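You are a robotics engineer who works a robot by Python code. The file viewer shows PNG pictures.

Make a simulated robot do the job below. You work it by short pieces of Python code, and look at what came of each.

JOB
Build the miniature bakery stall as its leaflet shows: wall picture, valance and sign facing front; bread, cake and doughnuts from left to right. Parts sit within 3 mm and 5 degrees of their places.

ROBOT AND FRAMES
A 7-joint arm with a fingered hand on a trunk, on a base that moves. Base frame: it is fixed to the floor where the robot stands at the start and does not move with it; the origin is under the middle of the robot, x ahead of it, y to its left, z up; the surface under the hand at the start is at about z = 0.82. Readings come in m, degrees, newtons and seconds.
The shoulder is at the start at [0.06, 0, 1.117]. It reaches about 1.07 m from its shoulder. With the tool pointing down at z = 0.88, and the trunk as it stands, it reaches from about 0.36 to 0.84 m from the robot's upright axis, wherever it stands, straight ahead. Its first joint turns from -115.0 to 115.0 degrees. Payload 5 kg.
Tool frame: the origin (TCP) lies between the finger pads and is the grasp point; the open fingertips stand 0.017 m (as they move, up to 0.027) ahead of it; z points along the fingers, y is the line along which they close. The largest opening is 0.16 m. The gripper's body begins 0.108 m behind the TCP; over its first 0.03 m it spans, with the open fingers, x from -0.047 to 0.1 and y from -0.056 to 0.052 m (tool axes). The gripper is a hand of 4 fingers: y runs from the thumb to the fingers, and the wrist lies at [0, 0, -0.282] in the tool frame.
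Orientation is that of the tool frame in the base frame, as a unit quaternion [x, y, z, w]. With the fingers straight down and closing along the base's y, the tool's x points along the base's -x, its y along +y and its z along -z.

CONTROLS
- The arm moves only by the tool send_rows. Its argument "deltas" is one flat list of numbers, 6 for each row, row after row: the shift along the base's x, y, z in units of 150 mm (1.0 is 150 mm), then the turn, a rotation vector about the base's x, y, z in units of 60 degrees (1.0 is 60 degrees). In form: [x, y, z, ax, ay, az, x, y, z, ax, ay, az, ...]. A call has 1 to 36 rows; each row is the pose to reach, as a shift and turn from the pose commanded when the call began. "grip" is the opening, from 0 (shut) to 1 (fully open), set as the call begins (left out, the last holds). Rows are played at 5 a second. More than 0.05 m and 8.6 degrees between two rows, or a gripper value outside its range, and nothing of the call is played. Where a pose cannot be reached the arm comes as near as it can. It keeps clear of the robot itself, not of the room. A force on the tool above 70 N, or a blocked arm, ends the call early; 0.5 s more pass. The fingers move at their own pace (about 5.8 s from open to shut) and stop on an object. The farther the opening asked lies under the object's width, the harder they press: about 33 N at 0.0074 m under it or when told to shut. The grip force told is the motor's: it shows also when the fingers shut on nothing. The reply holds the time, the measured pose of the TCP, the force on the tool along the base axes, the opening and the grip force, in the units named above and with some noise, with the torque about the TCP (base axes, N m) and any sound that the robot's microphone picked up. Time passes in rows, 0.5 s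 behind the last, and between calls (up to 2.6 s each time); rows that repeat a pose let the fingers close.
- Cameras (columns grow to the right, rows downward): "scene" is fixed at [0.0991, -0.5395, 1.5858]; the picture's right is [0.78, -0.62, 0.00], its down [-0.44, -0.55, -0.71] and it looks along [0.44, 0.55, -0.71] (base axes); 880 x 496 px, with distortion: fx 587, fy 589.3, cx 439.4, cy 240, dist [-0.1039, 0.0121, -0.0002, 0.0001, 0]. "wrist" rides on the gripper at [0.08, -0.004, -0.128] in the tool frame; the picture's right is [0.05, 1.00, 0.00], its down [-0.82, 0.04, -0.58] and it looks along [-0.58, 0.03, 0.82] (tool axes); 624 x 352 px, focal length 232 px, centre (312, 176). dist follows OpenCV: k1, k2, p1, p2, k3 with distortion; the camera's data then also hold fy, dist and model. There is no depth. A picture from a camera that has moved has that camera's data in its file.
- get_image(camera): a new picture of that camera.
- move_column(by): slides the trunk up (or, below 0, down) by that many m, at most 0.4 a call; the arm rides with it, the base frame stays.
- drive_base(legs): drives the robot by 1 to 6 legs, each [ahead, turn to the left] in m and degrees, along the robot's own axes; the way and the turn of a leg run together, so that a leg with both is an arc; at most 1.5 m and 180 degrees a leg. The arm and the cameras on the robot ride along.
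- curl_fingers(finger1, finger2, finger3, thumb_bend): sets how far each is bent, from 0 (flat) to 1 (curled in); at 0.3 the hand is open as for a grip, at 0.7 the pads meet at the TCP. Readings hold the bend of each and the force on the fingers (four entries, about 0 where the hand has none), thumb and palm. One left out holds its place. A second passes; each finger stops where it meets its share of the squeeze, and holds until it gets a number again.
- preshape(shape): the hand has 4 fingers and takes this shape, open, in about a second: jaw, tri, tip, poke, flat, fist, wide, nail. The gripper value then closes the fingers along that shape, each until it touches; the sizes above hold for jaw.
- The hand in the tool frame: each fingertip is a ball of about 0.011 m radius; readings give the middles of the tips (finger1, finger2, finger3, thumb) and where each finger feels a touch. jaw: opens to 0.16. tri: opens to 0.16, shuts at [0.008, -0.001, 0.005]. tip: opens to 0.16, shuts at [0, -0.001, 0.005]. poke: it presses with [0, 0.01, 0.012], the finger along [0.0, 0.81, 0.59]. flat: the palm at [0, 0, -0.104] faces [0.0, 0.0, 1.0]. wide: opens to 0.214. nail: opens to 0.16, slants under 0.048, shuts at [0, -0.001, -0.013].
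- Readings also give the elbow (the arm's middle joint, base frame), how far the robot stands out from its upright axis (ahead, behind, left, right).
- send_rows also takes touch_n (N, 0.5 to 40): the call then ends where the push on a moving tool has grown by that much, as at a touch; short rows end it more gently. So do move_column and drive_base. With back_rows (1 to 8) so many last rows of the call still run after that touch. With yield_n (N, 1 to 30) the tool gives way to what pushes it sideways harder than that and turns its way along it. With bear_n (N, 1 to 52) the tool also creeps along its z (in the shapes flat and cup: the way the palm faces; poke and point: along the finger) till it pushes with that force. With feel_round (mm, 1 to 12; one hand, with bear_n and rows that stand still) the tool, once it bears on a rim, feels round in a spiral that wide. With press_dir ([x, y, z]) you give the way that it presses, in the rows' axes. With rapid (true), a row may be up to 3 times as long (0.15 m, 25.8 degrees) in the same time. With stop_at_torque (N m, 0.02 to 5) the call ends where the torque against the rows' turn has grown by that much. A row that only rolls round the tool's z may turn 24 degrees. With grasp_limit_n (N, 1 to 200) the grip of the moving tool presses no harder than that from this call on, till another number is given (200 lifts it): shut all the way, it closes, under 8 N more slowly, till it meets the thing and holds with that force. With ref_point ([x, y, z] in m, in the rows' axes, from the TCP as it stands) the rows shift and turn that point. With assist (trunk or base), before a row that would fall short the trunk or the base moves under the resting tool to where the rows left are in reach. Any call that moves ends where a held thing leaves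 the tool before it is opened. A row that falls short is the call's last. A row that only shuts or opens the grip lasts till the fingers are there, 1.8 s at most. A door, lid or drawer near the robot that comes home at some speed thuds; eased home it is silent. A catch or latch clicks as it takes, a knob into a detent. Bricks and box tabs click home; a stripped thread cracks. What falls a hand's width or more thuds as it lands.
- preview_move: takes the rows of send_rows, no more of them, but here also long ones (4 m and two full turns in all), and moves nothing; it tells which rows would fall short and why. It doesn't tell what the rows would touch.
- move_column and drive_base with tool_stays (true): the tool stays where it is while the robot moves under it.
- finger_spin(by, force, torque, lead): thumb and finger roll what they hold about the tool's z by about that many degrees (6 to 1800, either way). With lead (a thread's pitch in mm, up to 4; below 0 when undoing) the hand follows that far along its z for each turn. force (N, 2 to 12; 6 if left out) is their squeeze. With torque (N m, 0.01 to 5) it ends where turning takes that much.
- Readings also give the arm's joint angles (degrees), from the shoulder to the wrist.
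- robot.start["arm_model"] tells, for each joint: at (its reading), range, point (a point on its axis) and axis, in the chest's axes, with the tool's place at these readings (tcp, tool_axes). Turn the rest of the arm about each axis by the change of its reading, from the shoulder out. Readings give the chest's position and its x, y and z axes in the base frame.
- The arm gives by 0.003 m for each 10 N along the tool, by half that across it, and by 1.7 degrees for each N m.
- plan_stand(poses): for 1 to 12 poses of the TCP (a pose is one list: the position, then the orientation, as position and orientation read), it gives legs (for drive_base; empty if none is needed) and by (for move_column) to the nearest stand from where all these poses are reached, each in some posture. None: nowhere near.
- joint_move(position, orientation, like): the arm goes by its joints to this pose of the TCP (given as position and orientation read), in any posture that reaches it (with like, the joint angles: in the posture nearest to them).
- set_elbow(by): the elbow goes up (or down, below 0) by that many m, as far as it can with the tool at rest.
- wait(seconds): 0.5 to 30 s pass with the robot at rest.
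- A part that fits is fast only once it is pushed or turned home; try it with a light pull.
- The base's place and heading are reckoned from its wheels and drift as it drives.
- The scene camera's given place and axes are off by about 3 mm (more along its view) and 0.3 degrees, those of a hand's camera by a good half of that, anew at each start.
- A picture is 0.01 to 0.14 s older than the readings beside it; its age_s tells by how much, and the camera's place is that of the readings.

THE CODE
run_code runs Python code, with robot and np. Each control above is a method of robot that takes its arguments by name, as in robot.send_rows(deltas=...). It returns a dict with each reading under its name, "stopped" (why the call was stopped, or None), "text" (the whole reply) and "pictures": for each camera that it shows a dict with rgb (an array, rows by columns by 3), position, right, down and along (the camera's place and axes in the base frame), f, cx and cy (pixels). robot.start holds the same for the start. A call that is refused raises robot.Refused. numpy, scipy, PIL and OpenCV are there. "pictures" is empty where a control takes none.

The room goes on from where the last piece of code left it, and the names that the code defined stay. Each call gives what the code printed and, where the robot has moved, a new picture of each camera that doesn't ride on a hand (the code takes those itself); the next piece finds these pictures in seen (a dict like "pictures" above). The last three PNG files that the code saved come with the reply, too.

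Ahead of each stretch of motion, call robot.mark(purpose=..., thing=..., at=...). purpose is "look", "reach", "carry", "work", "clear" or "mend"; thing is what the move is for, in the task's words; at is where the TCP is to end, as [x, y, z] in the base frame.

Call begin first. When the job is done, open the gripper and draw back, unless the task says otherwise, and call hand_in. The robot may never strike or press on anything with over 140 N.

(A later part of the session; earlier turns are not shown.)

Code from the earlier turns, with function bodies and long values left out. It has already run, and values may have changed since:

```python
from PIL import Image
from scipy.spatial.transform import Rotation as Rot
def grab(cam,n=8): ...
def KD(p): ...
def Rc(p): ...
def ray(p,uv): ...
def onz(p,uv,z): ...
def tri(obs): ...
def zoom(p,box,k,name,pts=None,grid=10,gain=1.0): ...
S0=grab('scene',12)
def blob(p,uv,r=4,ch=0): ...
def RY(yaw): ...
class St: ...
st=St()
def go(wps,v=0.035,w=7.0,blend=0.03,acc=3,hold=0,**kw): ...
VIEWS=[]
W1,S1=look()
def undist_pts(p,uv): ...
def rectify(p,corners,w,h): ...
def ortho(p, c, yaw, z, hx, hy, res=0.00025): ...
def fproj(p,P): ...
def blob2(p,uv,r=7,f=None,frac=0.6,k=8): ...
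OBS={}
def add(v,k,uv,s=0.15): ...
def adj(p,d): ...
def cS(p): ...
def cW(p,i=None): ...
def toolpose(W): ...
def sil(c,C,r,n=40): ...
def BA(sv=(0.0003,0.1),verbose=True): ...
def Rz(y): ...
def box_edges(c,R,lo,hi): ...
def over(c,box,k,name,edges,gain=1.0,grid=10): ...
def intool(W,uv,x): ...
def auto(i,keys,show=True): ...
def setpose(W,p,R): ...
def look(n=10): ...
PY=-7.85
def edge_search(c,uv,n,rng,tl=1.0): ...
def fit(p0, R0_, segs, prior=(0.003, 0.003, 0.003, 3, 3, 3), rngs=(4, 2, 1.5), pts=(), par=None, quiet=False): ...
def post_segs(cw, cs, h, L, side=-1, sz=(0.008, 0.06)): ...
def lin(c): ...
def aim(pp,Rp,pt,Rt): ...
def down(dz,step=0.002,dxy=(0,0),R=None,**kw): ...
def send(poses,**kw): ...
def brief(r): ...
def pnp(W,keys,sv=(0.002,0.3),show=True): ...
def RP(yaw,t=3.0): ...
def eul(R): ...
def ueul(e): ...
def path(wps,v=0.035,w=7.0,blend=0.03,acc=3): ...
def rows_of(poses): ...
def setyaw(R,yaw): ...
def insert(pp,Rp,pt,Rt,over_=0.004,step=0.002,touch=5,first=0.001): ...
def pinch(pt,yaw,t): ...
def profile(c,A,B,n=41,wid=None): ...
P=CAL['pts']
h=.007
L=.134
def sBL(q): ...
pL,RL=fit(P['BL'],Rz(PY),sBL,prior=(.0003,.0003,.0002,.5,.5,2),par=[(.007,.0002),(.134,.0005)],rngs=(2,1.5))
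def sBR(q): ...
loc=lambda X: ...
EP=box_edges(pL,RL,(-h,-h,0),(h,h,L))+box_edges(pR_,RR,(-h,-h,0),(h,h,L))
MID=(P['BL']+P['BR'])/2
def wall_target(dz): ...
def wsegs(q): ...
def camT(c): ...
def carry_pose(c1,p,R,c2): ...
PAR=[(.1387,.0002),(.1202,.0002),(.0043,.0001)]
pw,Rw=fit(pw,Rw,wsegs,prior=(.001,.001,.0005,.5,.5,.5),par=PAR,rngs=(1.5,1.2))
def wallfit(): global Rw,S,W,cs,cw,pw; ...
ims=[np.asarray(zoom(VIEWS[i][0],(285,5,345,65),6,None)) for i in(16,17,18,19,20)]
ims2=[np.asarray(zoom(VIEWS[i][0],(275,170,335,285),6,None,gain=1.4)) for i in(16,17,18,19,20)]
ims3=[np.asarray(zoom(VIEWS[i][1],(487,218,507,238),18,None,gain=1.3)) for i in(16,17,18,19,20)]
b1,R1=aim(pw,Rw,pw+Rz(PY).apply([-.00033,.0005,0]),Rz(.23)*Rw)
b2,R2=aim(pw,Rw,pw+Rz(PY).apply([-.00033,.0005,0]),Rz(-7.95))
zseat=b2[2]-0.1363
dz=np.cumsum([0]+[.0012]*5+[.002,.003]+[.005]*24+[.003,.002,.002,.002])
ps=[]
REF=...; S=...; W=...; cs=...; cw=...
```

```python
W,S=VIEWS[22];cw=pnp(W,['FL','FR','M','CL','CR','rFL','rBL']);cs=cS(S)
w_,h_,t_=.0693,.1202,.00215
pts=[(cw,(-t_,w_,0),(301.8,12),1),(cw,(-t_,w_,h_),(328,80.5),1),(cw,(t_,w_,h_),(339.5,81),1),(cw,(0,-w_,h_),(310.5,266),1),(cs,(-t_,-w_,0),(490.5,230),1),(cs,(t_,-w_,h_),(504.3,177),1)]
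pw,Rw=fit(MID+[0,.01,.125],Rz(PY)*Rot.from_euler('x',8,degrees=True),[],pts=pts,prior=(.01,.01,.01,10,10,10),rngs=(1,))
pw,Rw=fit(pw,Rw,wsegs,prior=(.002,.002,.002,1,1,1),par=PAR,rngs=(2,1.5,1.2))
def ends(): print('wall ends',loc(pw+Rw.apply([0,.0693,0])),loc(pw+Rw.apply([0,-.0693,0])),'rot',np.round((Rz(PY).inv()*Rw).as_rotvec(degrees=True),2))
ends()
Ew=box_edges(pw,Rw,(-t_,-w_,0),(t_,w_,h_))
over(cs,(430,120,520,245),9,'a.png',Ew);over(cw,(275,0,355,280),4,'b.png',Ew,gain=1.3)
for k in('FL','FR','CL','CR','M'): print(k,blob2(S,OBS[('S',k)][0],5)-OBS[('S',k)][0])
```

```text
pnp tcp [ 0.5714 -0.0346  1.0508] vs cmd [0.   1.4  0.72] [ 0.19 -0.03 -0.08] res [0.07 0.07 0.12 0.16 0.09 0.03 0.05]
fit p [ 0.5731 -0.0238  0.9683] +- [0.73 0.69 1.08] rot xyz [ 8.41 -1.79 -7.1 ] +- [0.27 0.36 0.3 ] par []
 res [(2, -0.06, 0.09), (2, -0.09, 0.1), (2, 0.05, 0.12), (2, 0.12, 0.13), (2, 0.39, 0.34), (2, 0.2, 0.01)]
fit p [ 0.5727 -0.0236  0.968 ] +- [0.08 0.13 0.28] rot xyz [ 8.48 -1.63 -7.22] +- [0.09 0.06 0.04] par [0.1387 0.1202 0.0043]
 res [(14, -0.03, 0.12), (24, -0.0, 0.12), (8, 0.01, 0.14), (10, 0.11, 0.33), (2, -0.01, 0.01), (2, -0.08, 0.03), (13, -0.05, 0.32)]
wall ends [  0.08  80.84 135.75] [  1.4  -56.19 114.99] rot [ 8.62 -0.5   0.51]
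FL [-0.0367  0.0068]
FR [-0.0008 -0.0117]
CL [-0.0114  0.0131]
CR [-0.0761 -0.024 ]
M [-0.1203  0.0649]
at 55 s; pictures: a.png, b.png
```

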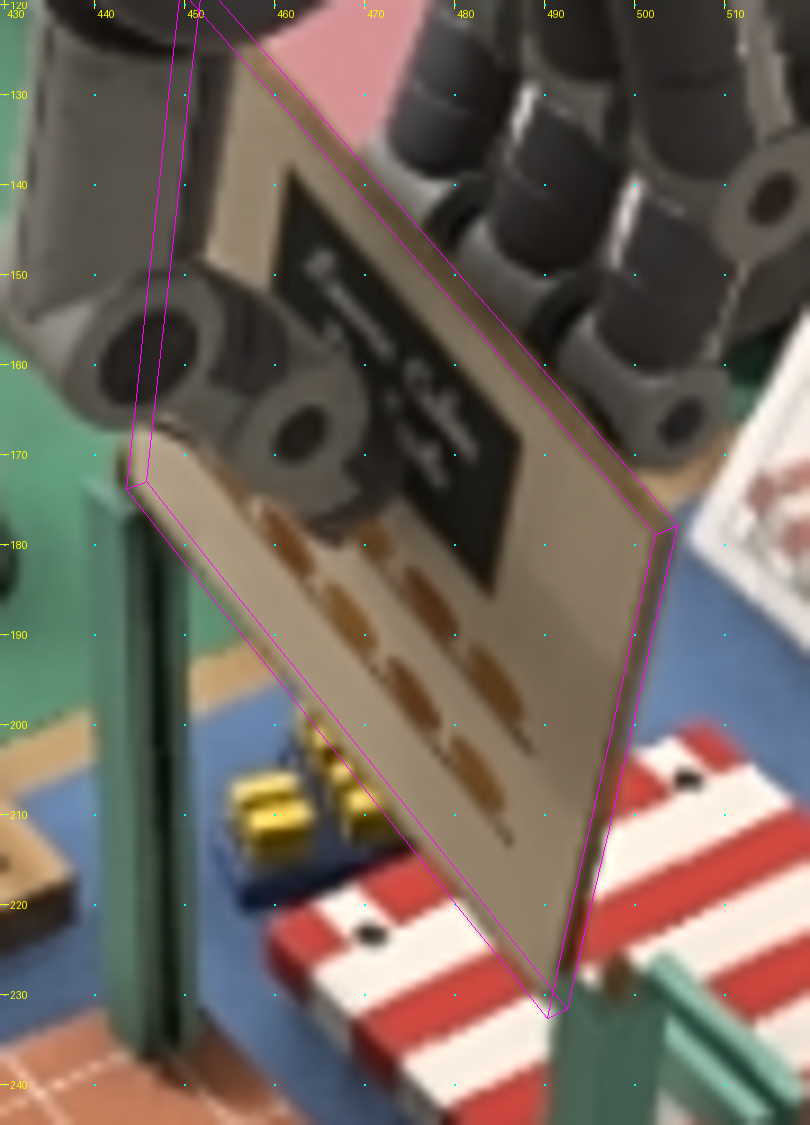

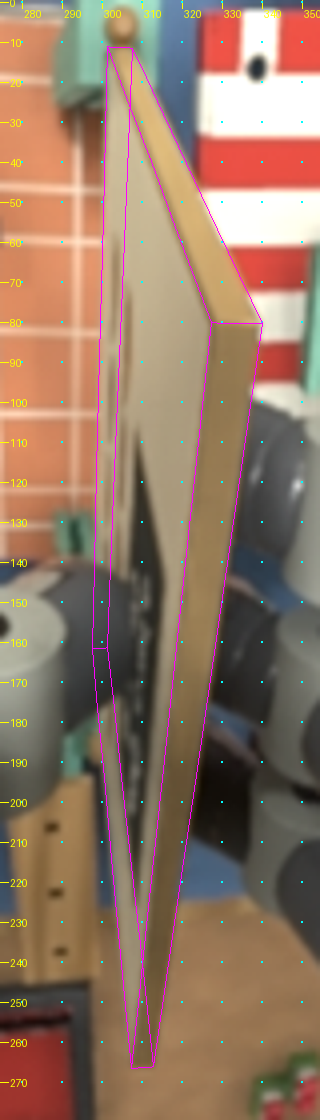

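```python
def wall_at(xl,xr,yr,zr,roll):
    # local mm: x of the left and right end, y and z of the right lower corner
    R=Rz(PY)*Rz(-np.degrees((xl-xr)/138.6))*Rot.from_euler('x',roll,degrees=True)
    return MID+Rz(PY).apply(np.array([xr,yr,zr])/1e3)+R.apply([0,.0693,0]),R
def wallfit(keys=['FL','FR','M','CL','CR','rFL','rBL']):
    global W,S,cw,cs,pw,Rw,REF
    REF=(cw,pw,Rw)
    W,S=look();cw=pnp(W,keys);cs=cS(S)
    pw,Rw=carry_pose(*REF,cw);ends()
    pw,Rw=fit(pw,Rw,wsegs,prior=(.002,.002,.001,1,1,1),par=PAR,rngs=(2.5,1.5,1.2));ends()
    p2,R2=fit(P['BL'],Rz(PY),[(cw,(-h,h*.7,L),(-h,-h*.7,L),6),(cw,(h,h*.8,L),(h,-h*.3,L),5),(cw,(-h*.7,h,L),(h*.7,h,L),6),(cw,(-h*.75,-h,L),(-h*.5,-h,L),3),(cs,(-h,h,.01),(-h,h,.125),16)],prior=(.0002,.0002,.0001,2,2,3),rngs=(4,2,1.5),quiet=True)
    print('left top',loc(p2+R2.apply([0,0,L])),np.round((Rz(PY).inv()*R2).as_rotvec(degrees=True),2))
    p2,R2=fit(P['BR'],Rz(PY)*Rot.from_euler('x',1,degrees=True),[(cs,(-h,h,.01),(-h,h,.11),16),(cs,(h,-h,.01),(h,-h,.125),16),(cs,(-h,-h,.01),(-h,-h,.125),16),(cw,(-h,h,.003),(-h,h,.03),6)],prior=(.0002,.0002,.0002,3,.3,2),rngs=(2.5,2,1.5),quiet=True)
    print('right top',loc(p2+R2.apply([0,0,L])),np.round((Rz(PY).inv()*R2).as_rotvec(degrees=True),2))
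tp,tR=aim(pw,Rw,*wall_at(.1,-.2,-72,127.8,4));print(tp-st.p,eul(tR))
robot.mark(purpose='mend',thing='wall',at=list(tp))
r=go([(tp,tR)],v=0.004,w=1.5,acc=2)
wallfit()
Ew=box_edges(pw,Rw,(-t_,-w_,0),(t_,w_,h_))
over(cs,(430,150,520,255),10,'a.png',EP);zoom(cw,(280,0,330,70),10,'b.png');zoom(cw,(275,160,325,210),12,'c.png',gain=1.5)
```

```text
[-0.0013 -0.0085  0.008 ] [-98.4233  -4.7892   6.4883]
t 56.3 stop None cmd [ 0.57   -0.0445  1.0581] pos [0.5705, -0.0447, 1.0594] zyx [-98.3  -5.7  -5.5] F [-0.5, 0.3, -0.6] T [-0.02, 0.02, -0.02] w 0.0011 [6.9, 3.6, 6.4, 0.1, 17.0, 0.1]
   > touch: [[0.0302, 0.0003, 0.0046], [0.0001, 0.0011, 0.0045], [-0.0303, 0.0011, 0.0054], [-0.0005, -0.0028, 0.0028]]
view 23 rep-cmd [0.  0.4 1.2]
pnp tcp [ 0.5702 -0.044   1.0596] vs cmd [0.17 0.45 1.53] [ 0.03 -0.    0.05] res [0.03 0.06 0.08 0.05]
wall ends [  0.19  65.07 138.18] [  0.2  -73.22 128.91] rot [3.84 0.01 0.  ]
fit p [ 0.57   -0.0393  0.9765] +- [0.09 0.15 0.27] rot xyz [ 3.82 -0.5  -7.77] +- [0.09 0.06 0.04] par [0.1382 0.1202 0.0042]
 res [(13, -0.06, 0.25), (24, -0.01, 0.11), (9, 0.11, 0.11), (10, 0.01, 0.11), (2, -0.01, 0.02), (2, -0.15, 0.03), (13, 0.08, 0.2)]
wall ends [  0.11  65.48 138.53] [  0.26 -72.81 129.21] rot [3.85 0.02 0.06]
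left top [  0.43  72.32 134.03] [-0.16  0.19  0.28]
right top [ -0.24 -75.85 133.92] [ 1.63 -0.06 -1.07]
at 56 s; pictures: scene, a.png, b.png, c.png
```

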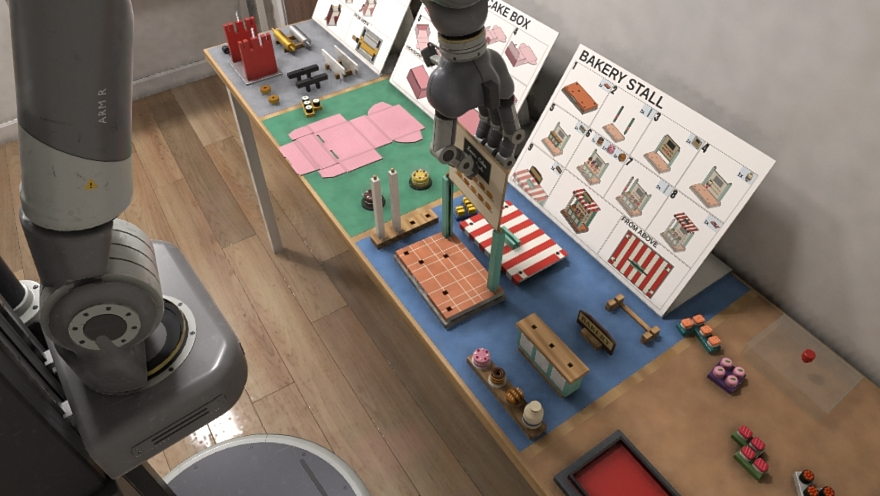

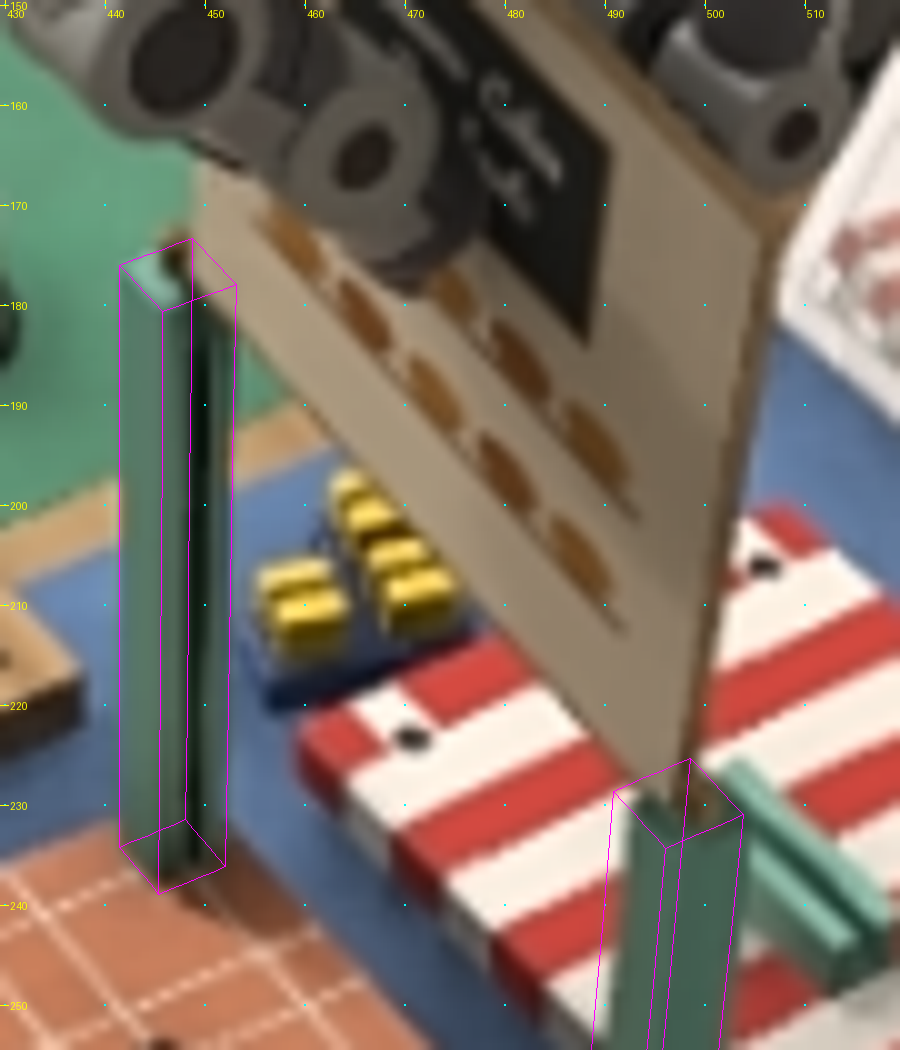

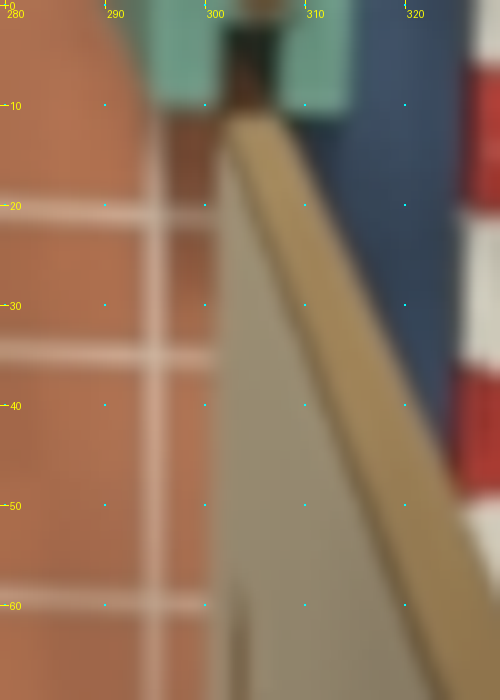

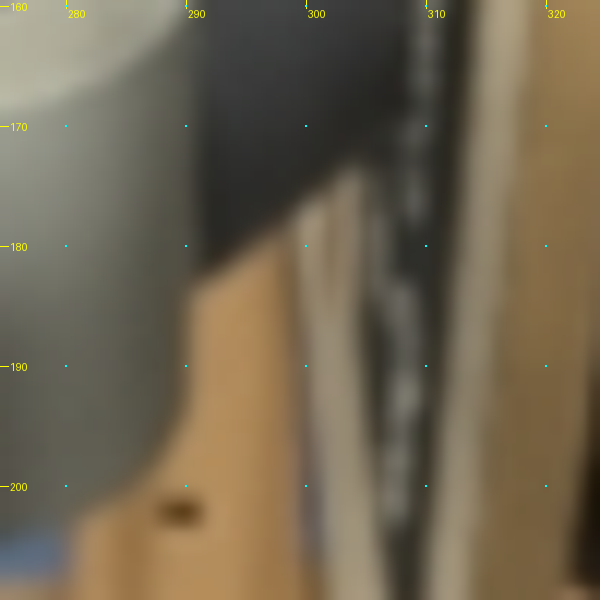

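```python
A=aim(pw,Rw,*wall_at(.35,.1,-75,128.5,3.2));B=aim(pw,Rw,*wall_at(.38,.1,-75,126.5,0));C=aim(pw,Rw,*wall_at(.38,.1,-69.0,125.5,0))
robot.mark(purpose='mend',thing='wall',at=list(C[0]))
r=go([A+(.001,),B+(.002,),C],v=0.002,w=1.2,acc=1)
wallfit(['FR','M','CL','CR','c2','c3'])
over(cs,(430,150,520,255),10,'a.png',EP);zoom(cw,(280,0,330,70),10,'b.png');zoom(cw,(0,0,624,352),2,'c.png',grid=50)
```

```text
t 58.6 stop None cmd [ 0.5714 -0.0351  1.0499] pos [0.5711, -0.0349, 1.0505] zyx [-98.6  -5.3  -9.3] F [0.4, -1.0, -0.4] T [0.02, -0.02, 0.0] w 0.001 [6.7, 3.8, 6.4, 0.1, 16.9, 0.0]
   > touch: [[0.0296, -0.0004, 0.0049], [-0.0008, 0.001, 0.0049], [-0.0297, 0.0009, 0.0052], [0.0002, -0.0034, 0.0042]]
view 24 rep-cmd [ 1.2 -0.1  1.2]
pnp tcp [ 0.5722 -0.0346  1.0512] vs cmd [0.85 0.5  1.36] [ 0.08 -0.07 -0.06] res [0.08 0.07 0.04 0.04 4.87 0.28]
wall ends [  1.26  69.74 125.44] [  0.72 -68.86 125.29] rot [ 0.06 -0.06 -0.23]
fit p [ 0.5713 -0.0353  0.9687] +- [0.09 0.17 0.28] rot xyz [ 0.01 -0.13 -8.06] +- [0.1  0.07 0.05] par [0.1387 0.1202 0.0041]
 res [(15, -0.09, 0.29), (24, -0.03, 0.15), (9, 0.18, 0.2), (10, -0.02, 0.1), (2, -0.08, 0.04), (2, 0.04, 0.23), (13, -0.04, 0.27)]
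wall ends [  1.2   69.82 126.05] [  0.7  -68.78 125.99] rot [ 0.02 -0.13 -0.21]
left top [  0.92  72.36 134.04] [-0.17  0.43 -1.14]
right top [ -0.3  -73.01 133.97] [ 0.42 -0.13 -0.88]
at 59 s; pictures: scene, a.png, b.png, c.png
```

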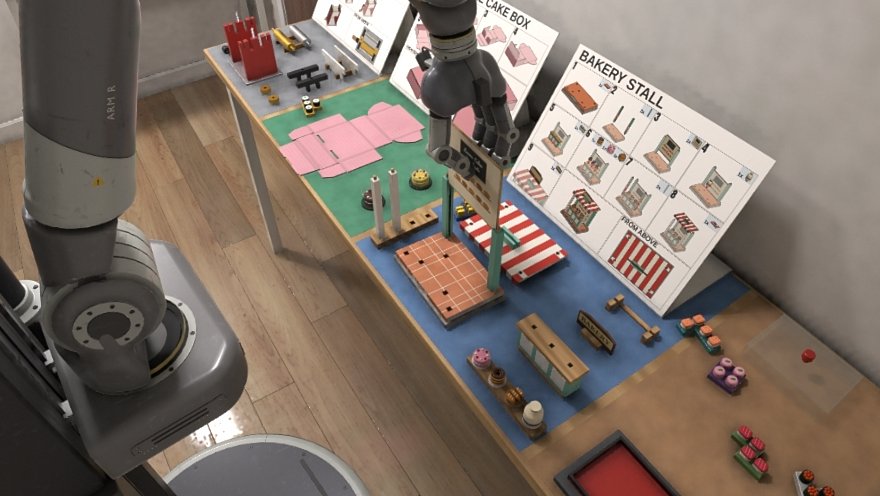

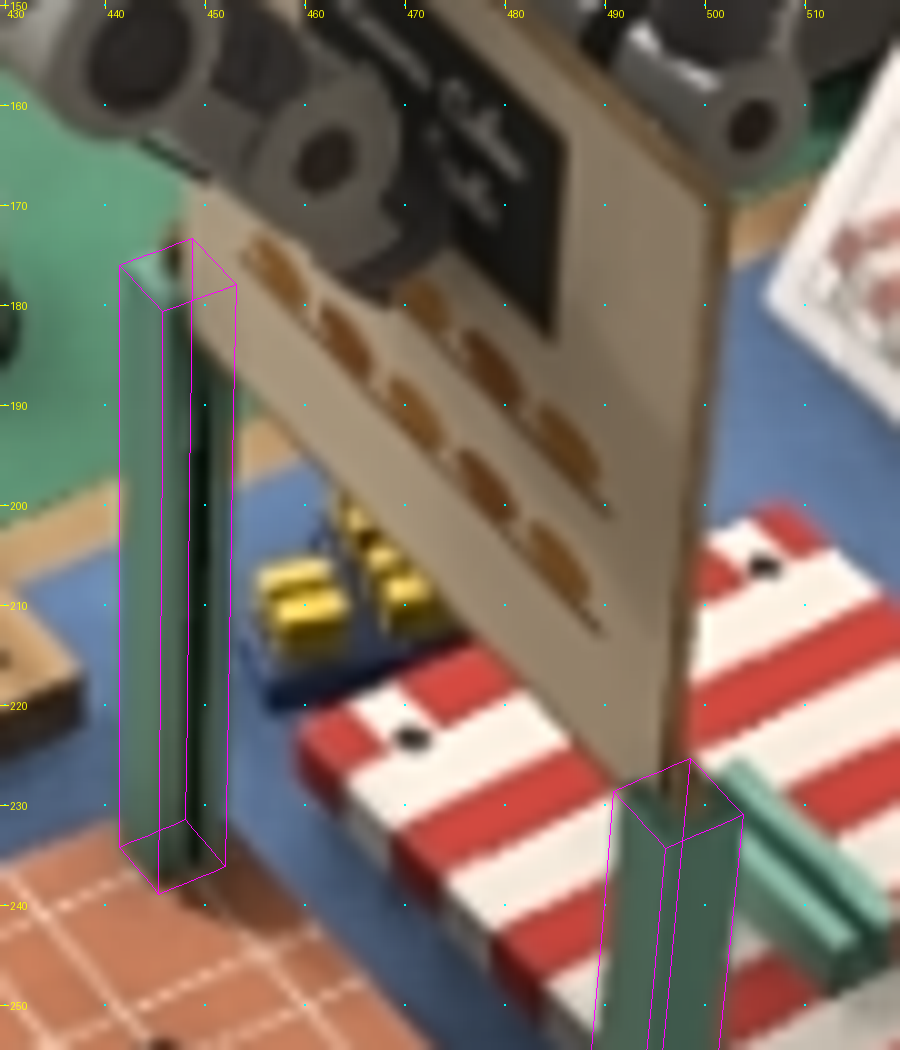

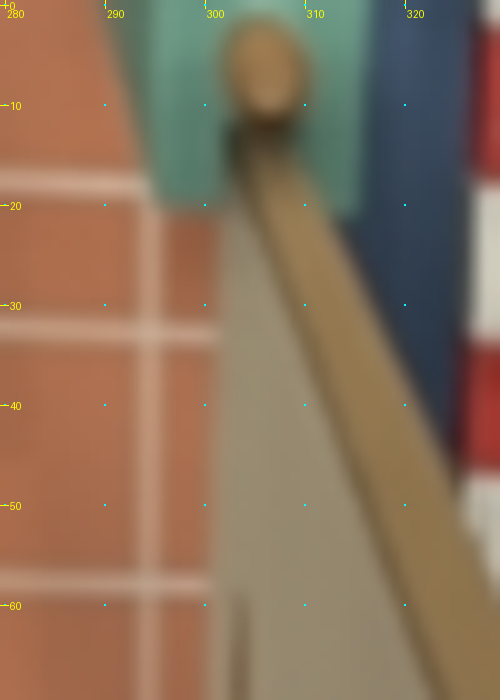

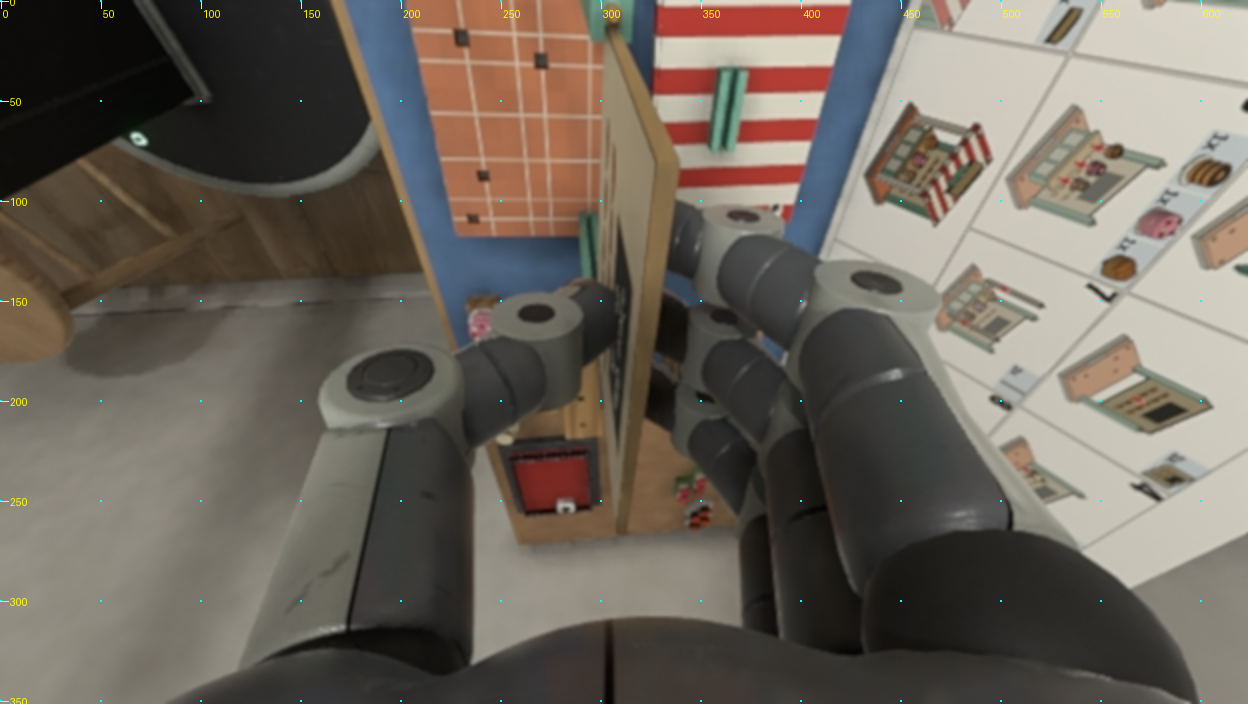

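```python
tp,tR=aim(pw,Rw,*wall_at(.1,0,-69.3,0,0));print(tp-st.p)
robot.mark(purpose='carry',thing='wall',at=list(tp))
dz=np.cumsum([.002,.004]+[.005]*22+[.004,.003,.002,.002,.002]);print(dz[-1])
ps=[]
for d in dz:
    t=min(1,d/.015);ps.append((np.r_[st.p[:2]*(1-t)+tp[:2]*t,st.p[2]-d],ueul(eul(st.R)*(1-t)+eul(tR)*t)))
r=send(ps,touch_n=3.5);print('above seat',st.p[2]-tp[2])
REF=(cw,pw,Rw);W,S=look();cw=cW(W);cs=cS(S)
EP=box_edges(P['BR'],Rz(PY),(-.007,-.007,0),(.007,.007,.134))+box_edges(P['BL'],Rz(PY),(-.007,-.007,0),(.007,.007,.134))
Ew=box_edges(MID,Rz(PY),(-t_,-w_,0),(t_,w_,h_))
over(cs,(420,150,540,310),7,'a.png',EP+Ew);zoom(cw,(0,0,624,352),2,'c.png',grid=50)
```

```text
[-0.0008 -0.0004 -0.126 ]
0.12900000000000003
t 65.0 stop stopped in row 29: the force on the tool changed by as much as was ask cmd [ 0.5706 -0.0355  0.9245] pos [0.5707, -0.0337, 0.9245] zyx [-98.6  -5.3  -9.3] F [-0.5, -0.3, 1.3] T [0.0, -0.01, -0.01] w 0.001 [6.3, 4.0, 6.1, 0.0, 16.4, 0.1]
   > touch: [[0.0301, 0.0004, 0.0047], [0.0007, 0.0009, 0.0053], [-0.0303, 0.0019, 0.0048], [-0.0004, -0.0033, 0.004]]
above seat 0.0006871893738829016
view 25 rep-cmd [1.7 0.3 0.3]
at 65 s; pictures: scene, a.png, c.png
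```

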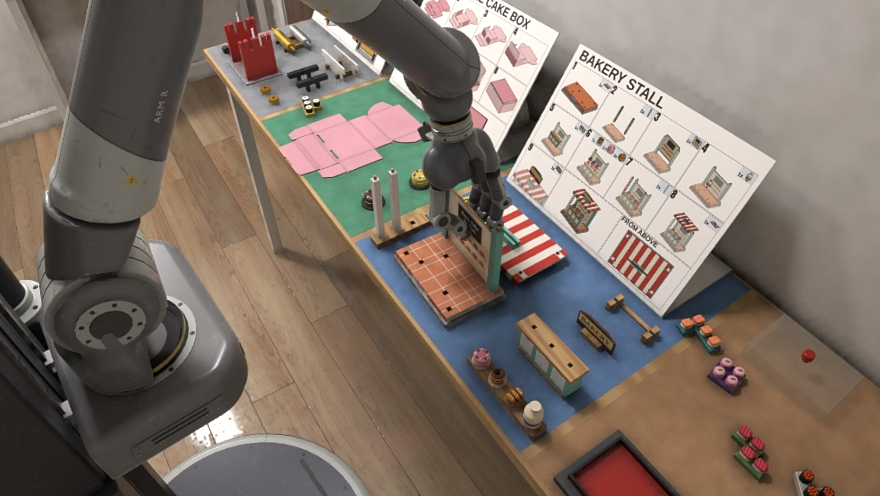

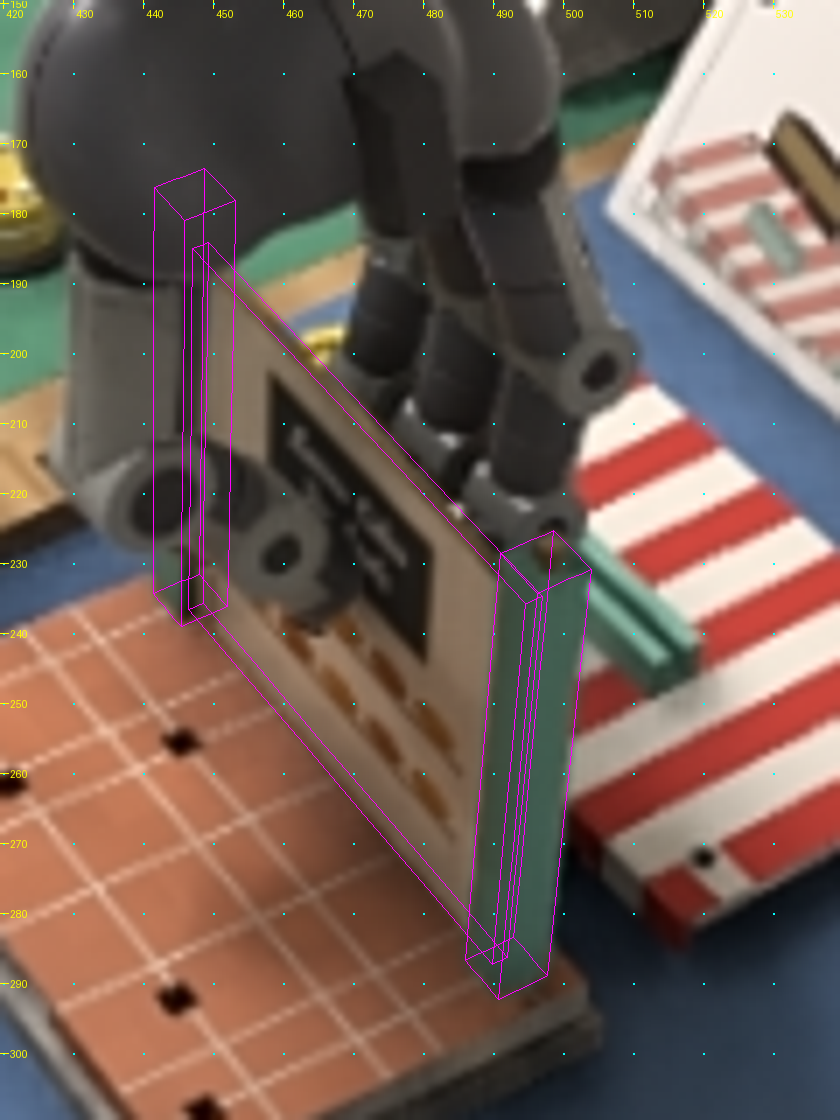

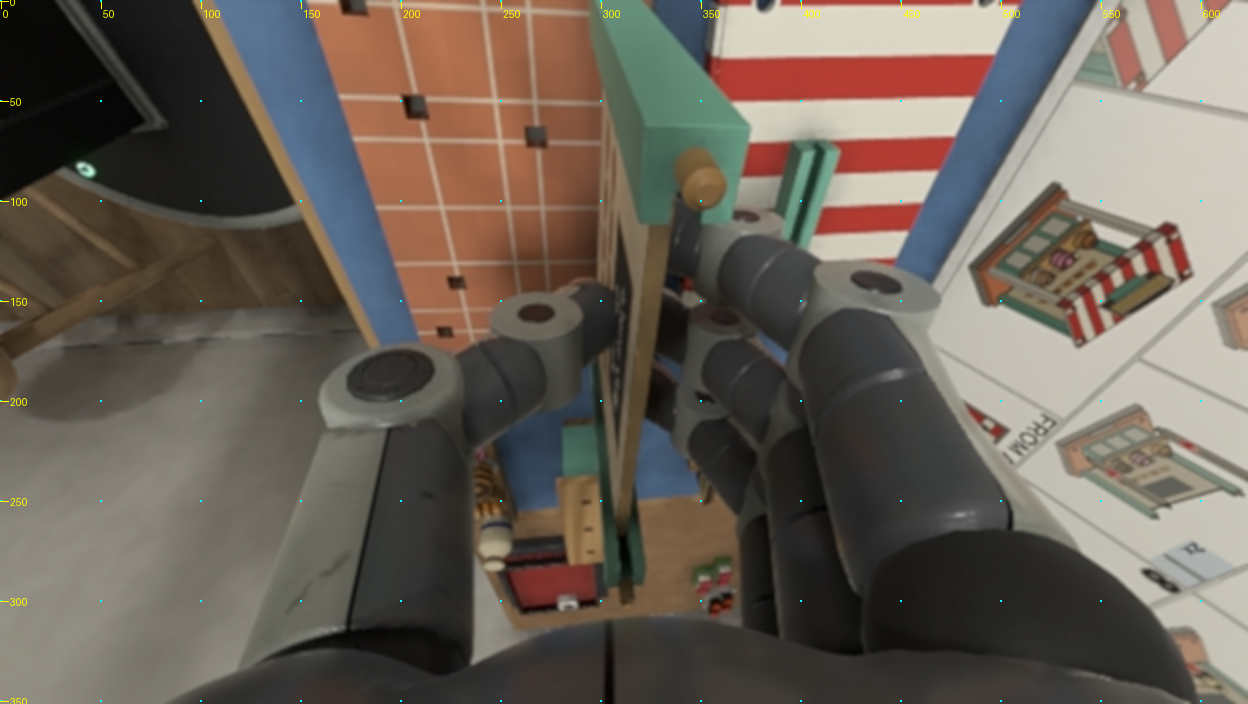

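```python
c1=cW(W1,1);c12=cW(VIEWS[12][0],12);cs0=cS(S0)
zoom(W1,(170,0,320,125),9,'a.png',gain=1.3)
im1=zoom(S0,(460,340,552,446),10,None,gain=1.2)
im2=zoom(VIEWS[25][0],(225,195,315,301),10,None,gain=1.6)
Image.fromarray(np.hstack([im1,im2])).save('b.png')
zoom(VIEWS[13][0],(375,85,535,200),9,'c.png',gain=1.6)
for nm,i,l in [('wallgrip f2 .71',15,[((362,157.5),.0115),((371,108),.0415),((438,141),.0425),((267.5,156.5),.0135),((194.5,186),.0145)]),
 ('post .69',4,[((370,159),.0115),((423,202),.0125),((261.5,156.5),.0135),((187.5,188),.0145)]),
 ('open .2',14,[((403.5,110.3),.0415),((471.5,146.5),.0425),((243,155.7),.0135),((168.5,191),.0145)]),
 ('open 1',0,[((489,120),.0415),((520.5,157),.0425),((155.5,152.3),.0135),((145.5,195.5),.0145)])]:
    Wv=VIEWS[i][0];print(nm,Wv['read']['bend'],Wv['read']['fingertips'])
    for uv,x in l: print('  ',intool(Wv,uv,x))
```

```text
wallgrip f2 .71 [0.71, 0.71, 0.71, 0.69] [[0.0288, 0.0096, 0.0064], [0.0002, 0.0089, 0.0061], [-0.0302, 0.0089, 0.006], [-0.0003, -0.0129, 0.0025]]
   [ 0.0115  0.0288 -0.0103]
   [ 0.0415  0.0277 -0.0115]
   [ 0.0425  0.0455 -0.0484]
   [ 0.0135 -0.0254 -0.0176]
   [ 0.0145 -0.0527 -0.0472]
post .69 [0.12, 0.69, 0.12, 0.67] [[0.0303, 0.1127, -0.005], [-0.0009, 0.0136, 0.0064], [-0.0305, 0.1116, -0.0052], [0.0003, -0.0169, 0.0029]]
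   [ 0.0115  0.0332 -0.0116]
   [ 0.0125  0.0495 -0.0492]
   [ 0.0135 -0.0286 -0.0179]
   [ 0.0145 -0.0551 -0.0488]
open .2 [0.62, 0.62, 0.62, 0.62] [[0.0302, 0.0257, 0.0068], [0.0003, 0.0262, 0.0059], [-0.0303, 0.0266, 0.0072], [0.001, -0.0293, 0.0041]]
   [ 0.0415  0.0442 -0.0124]
   [ 0.0425  0.0566 -0.0516]
   [ 0.0135 -0.0387 -0.018 ]
   [ 0.0145 -0.0619 -0.0514]
open 1 [0.3, 0.3, 0.3, 0.3] [[0.0302, 0.0906, 0.0073], [-0.0003, 0.0899, 0.0065], [-0.0297, 0.0894, 0.0066], [-0.0003, -0.0925, 0.0029]]
   [ 0.0415  0.0841 -0.0198]
   [ 0.0425  0.0706 -0.0579]
   [ 0.0135 -0.0853 -0.0187]
   [ 0.0145 -0.0695 -0.0548]
at 65 s; pictures: a.png, b.png, c.png
```

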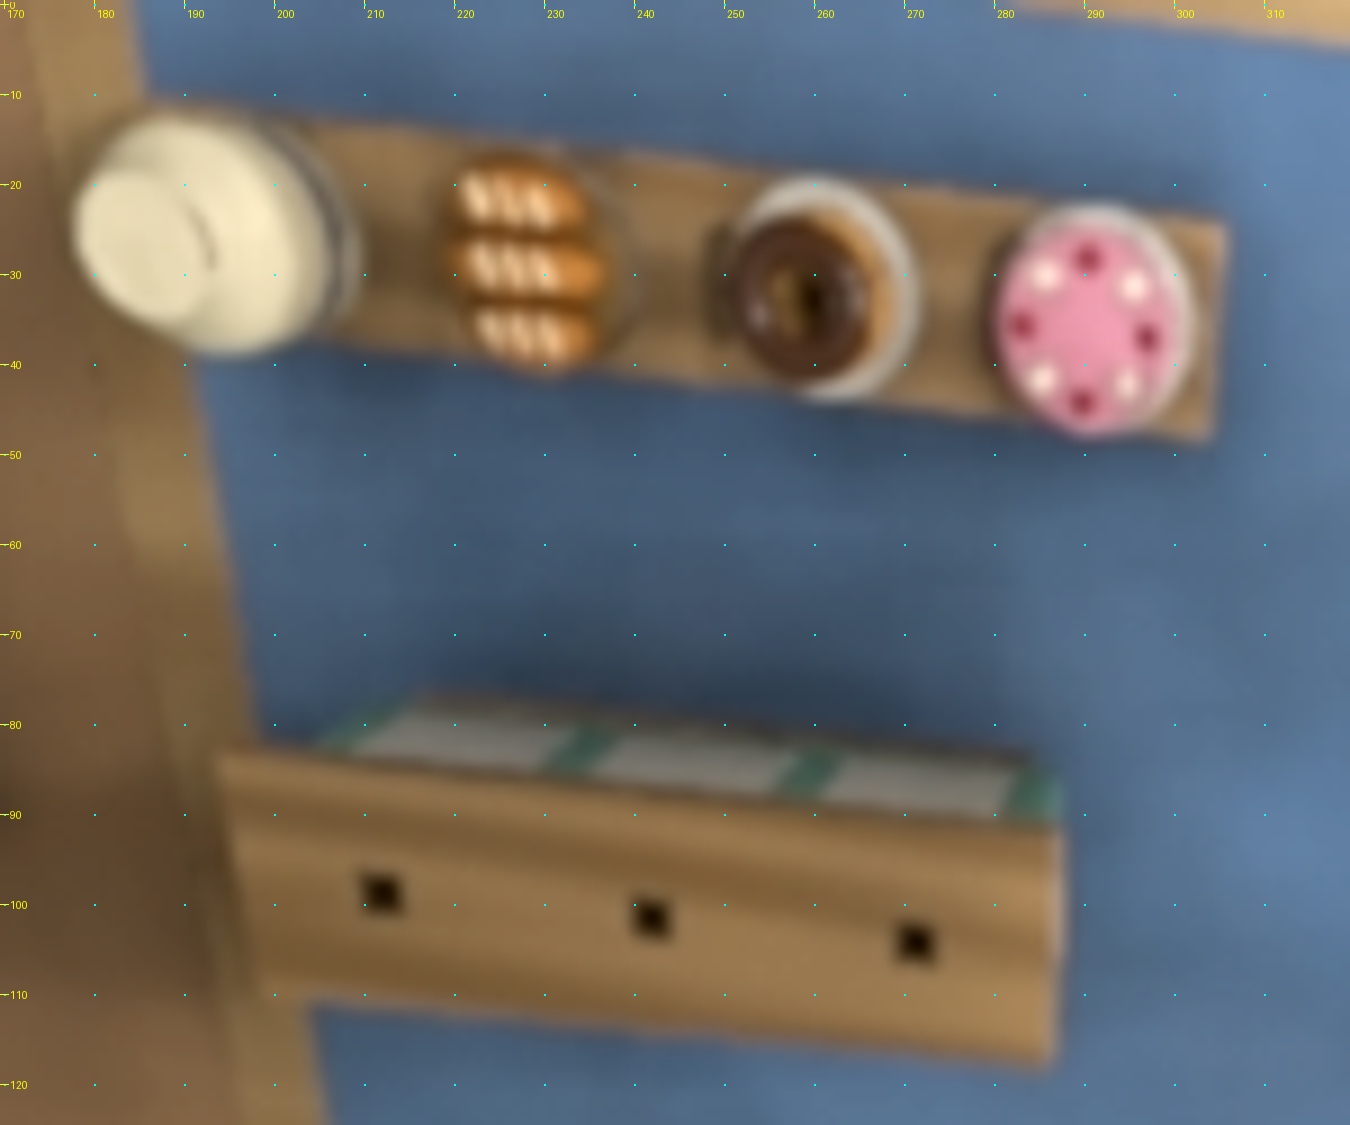

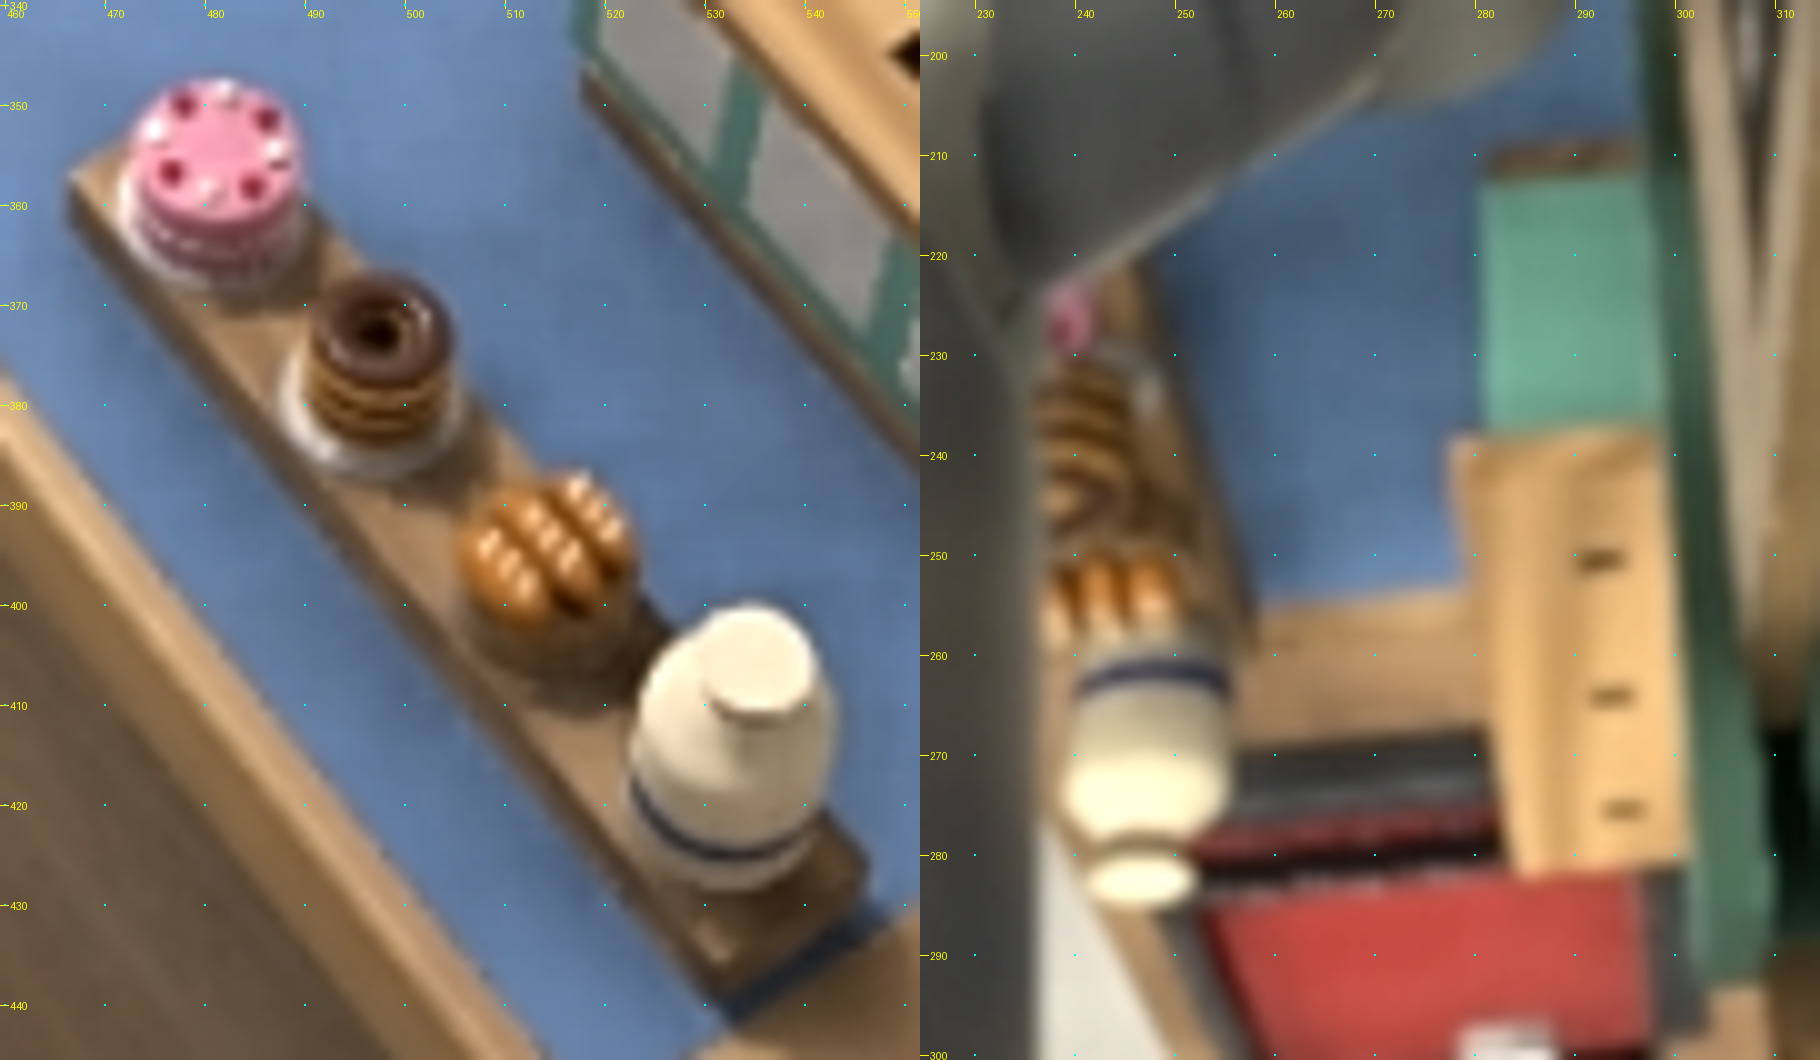

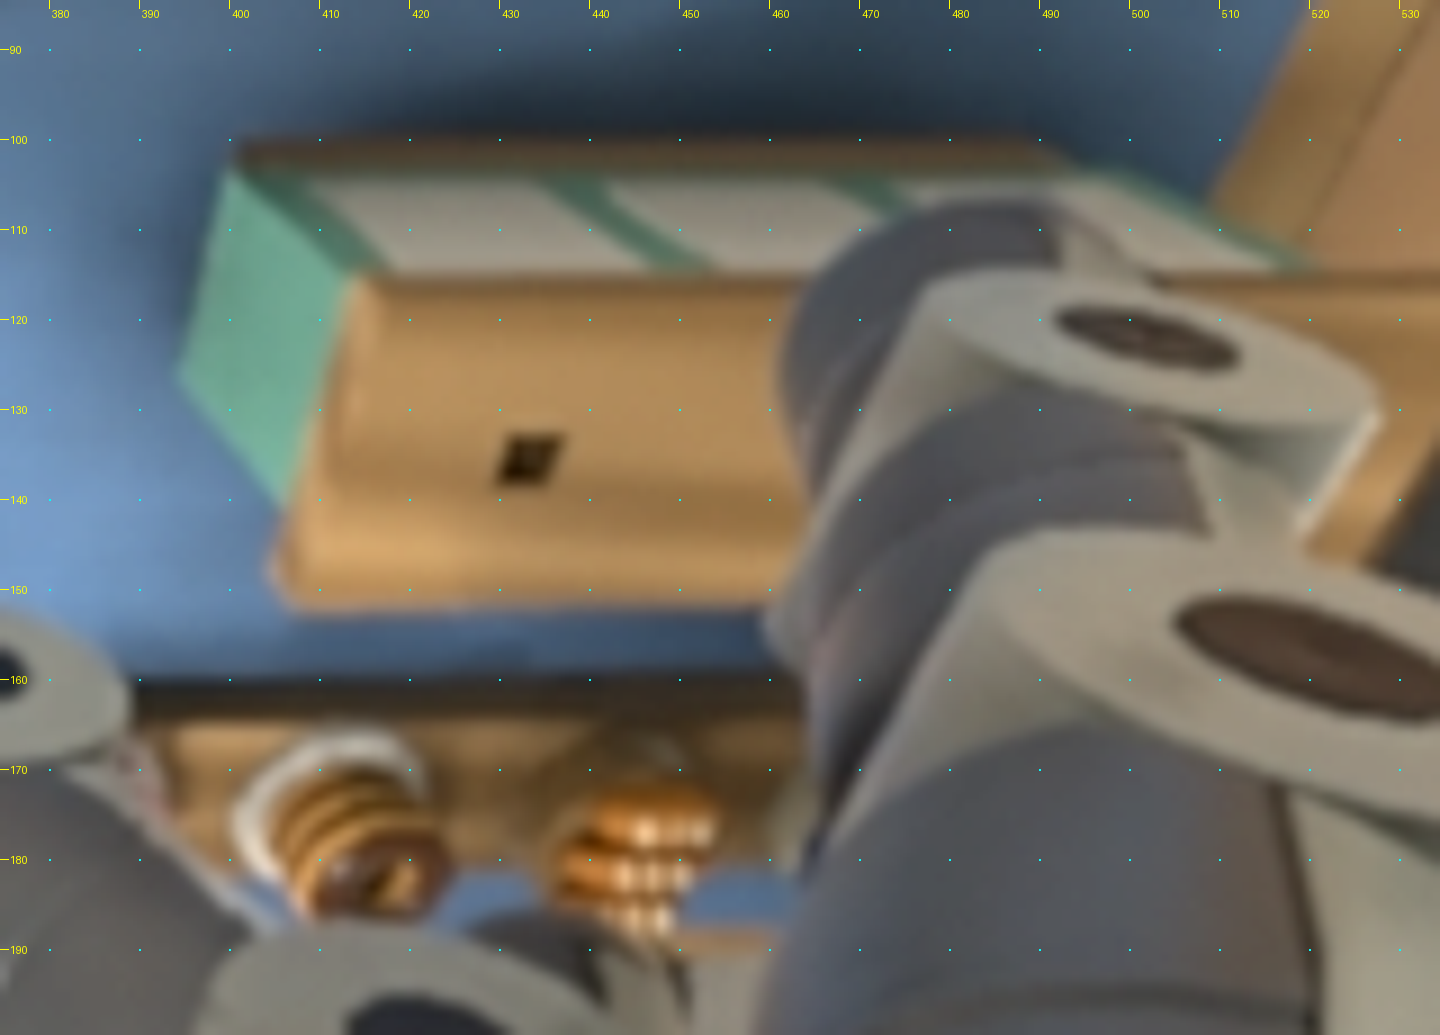

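```python
c13=pnp(VIEWS[13][0],['FL','M','CL','c1','rFR','rFL','k4']);c25=pnp(VIEWS[25][0],['FR','M','CL','CR'])
a=np.array
T=lambda *o:tri([(c,a(u)) for c,u in o])
print('sack top',T((cs0,(535.2,405.4)),(c1,(185.2,27)),(c25,(246.6,282.7))))
print('donut top',T((cs0,(497.6,372.3)),(c1,(258.3,32.7)),(c13,(416.8,182.8))))
print('bread top',T((cs0,(514.7,393)),(c1,(226.5,29)),(c13,(447,181.8))))
ch=[T((cs0,u),(c1,v)) for u,v in [((476.6,356.7),(290.4,28.2)),((477.9,350),(297,37)),((486.2,351.3),(289.8,44.2)),((484.8,358.3),(283,35.7))]]
for x in ch:print(x)
print('cake',np.mean([x[0] for x in ch],0))
print('tray FL',T((cs0,(466.3,357.3)),(c1,(306,24))))
def circ(c,r,R=None,n=24):
    t=np.linspace(0,2*np.pi,n+1);X=np.c_[r*np.cos(t),r*np.sin(t),0*t];X=a(c)+(X if R is None else R.apply(X));return list(zip(X[:-1],X[1:]))
CK=np.mean([x[0] for x in ch],0)[:2]
GD={n:CK+i*Rz(-5.2).apply([0,-.04,0])[:2] for i,n in enumerate(['cake','donut','bread','sack'])};print(GD)
EG=[]
for n,l in {'cake':[(.834,.014),(.852,.012)],'donut':[(.834,.014),(.853,.0105)],'bread':[(.832,.013),(.846,.013)],'sack':[(.832,.013),(.862,.014),(.878,.008)]}.items():
    for z,r_ in l:EG+=circ(np.r_[GD[n],z],r_)
im1=over(cs0,(460,340,552,446),10,None,EG,gain=1.2);im2=over(c25,(225,195,315,301),10,None,EG,gain=1.6)
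Image.fromarray(np.hstack([im1,im2])).save('b.png');over(c1,(170,0,320,60),10,'a.png',EG)
```

```text
pnp tcp [ 0.561  -0.1065  0.9511] vs cmd [ 0.28  0.17 -0.24] [0.14 0.1  0.12] res [0.32 0.07 0.06 0.03 0.23 0.12 0.13]
pnp tcp [ 0.5711 -0.0353  0.9252] vs cmd [0.54 0.23 0.7 ] [ 0.11 -0.21 -0.24] res [0.04 0.09 0.06 0.02]
sack top (array([ 0.4455, -0.3178,  0.878 ]), [array([-0.  ,  0.01]), array([-0.03,  0.26]), array([-0.16, -0.03])])
donut top (array([ 0.4524, -0.2377,  0.854 ]), [array([-0.01,  0.2 ]), array([0.27, 0.28]), array([0.15, 0.16])])
bread top (array([ 0.4487, -0.2776,  0.8531]), [array([-0.07,  0.16]), array([0.18, 0.28]), array([0.1 , 0.13])])
(array([ 0.4473, -0.1973,  0.8525]), [array([-0.05,  0.  ]), array([-0.03,  0.05])])
(array([ 0.4568, -0.1894,  0.8519]), [array([-0.06,  0.  ]), array([-0.04,  0.06])])
(array([ 0.4649, -0.199 ,  0.8521]), [array([-0.04,  0.  ]), array([-0.02,  0.04])])
(array([ 0.4552, -0.2071,  0.8521]), [array([ 0.12, -0.01]), array([ 0.08, -0.14])])
cake [ 0.4561 -0.1982  0.8521]
tray FL (array([ 0.4438, -0.1783,  0.8318]), [array([-0.27,  0.  ]), array([-0.19,  0.28])])
{'cake': array([ 0.4561, -0.1982]), 'donut': array([ 0.4524, -0.238 ]), 'bread': array([ 0.4488, -0.2779]), 'sack': array([ 0.4452, -0.3177])}
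at 65 s; pictures: b.png, a.png
```

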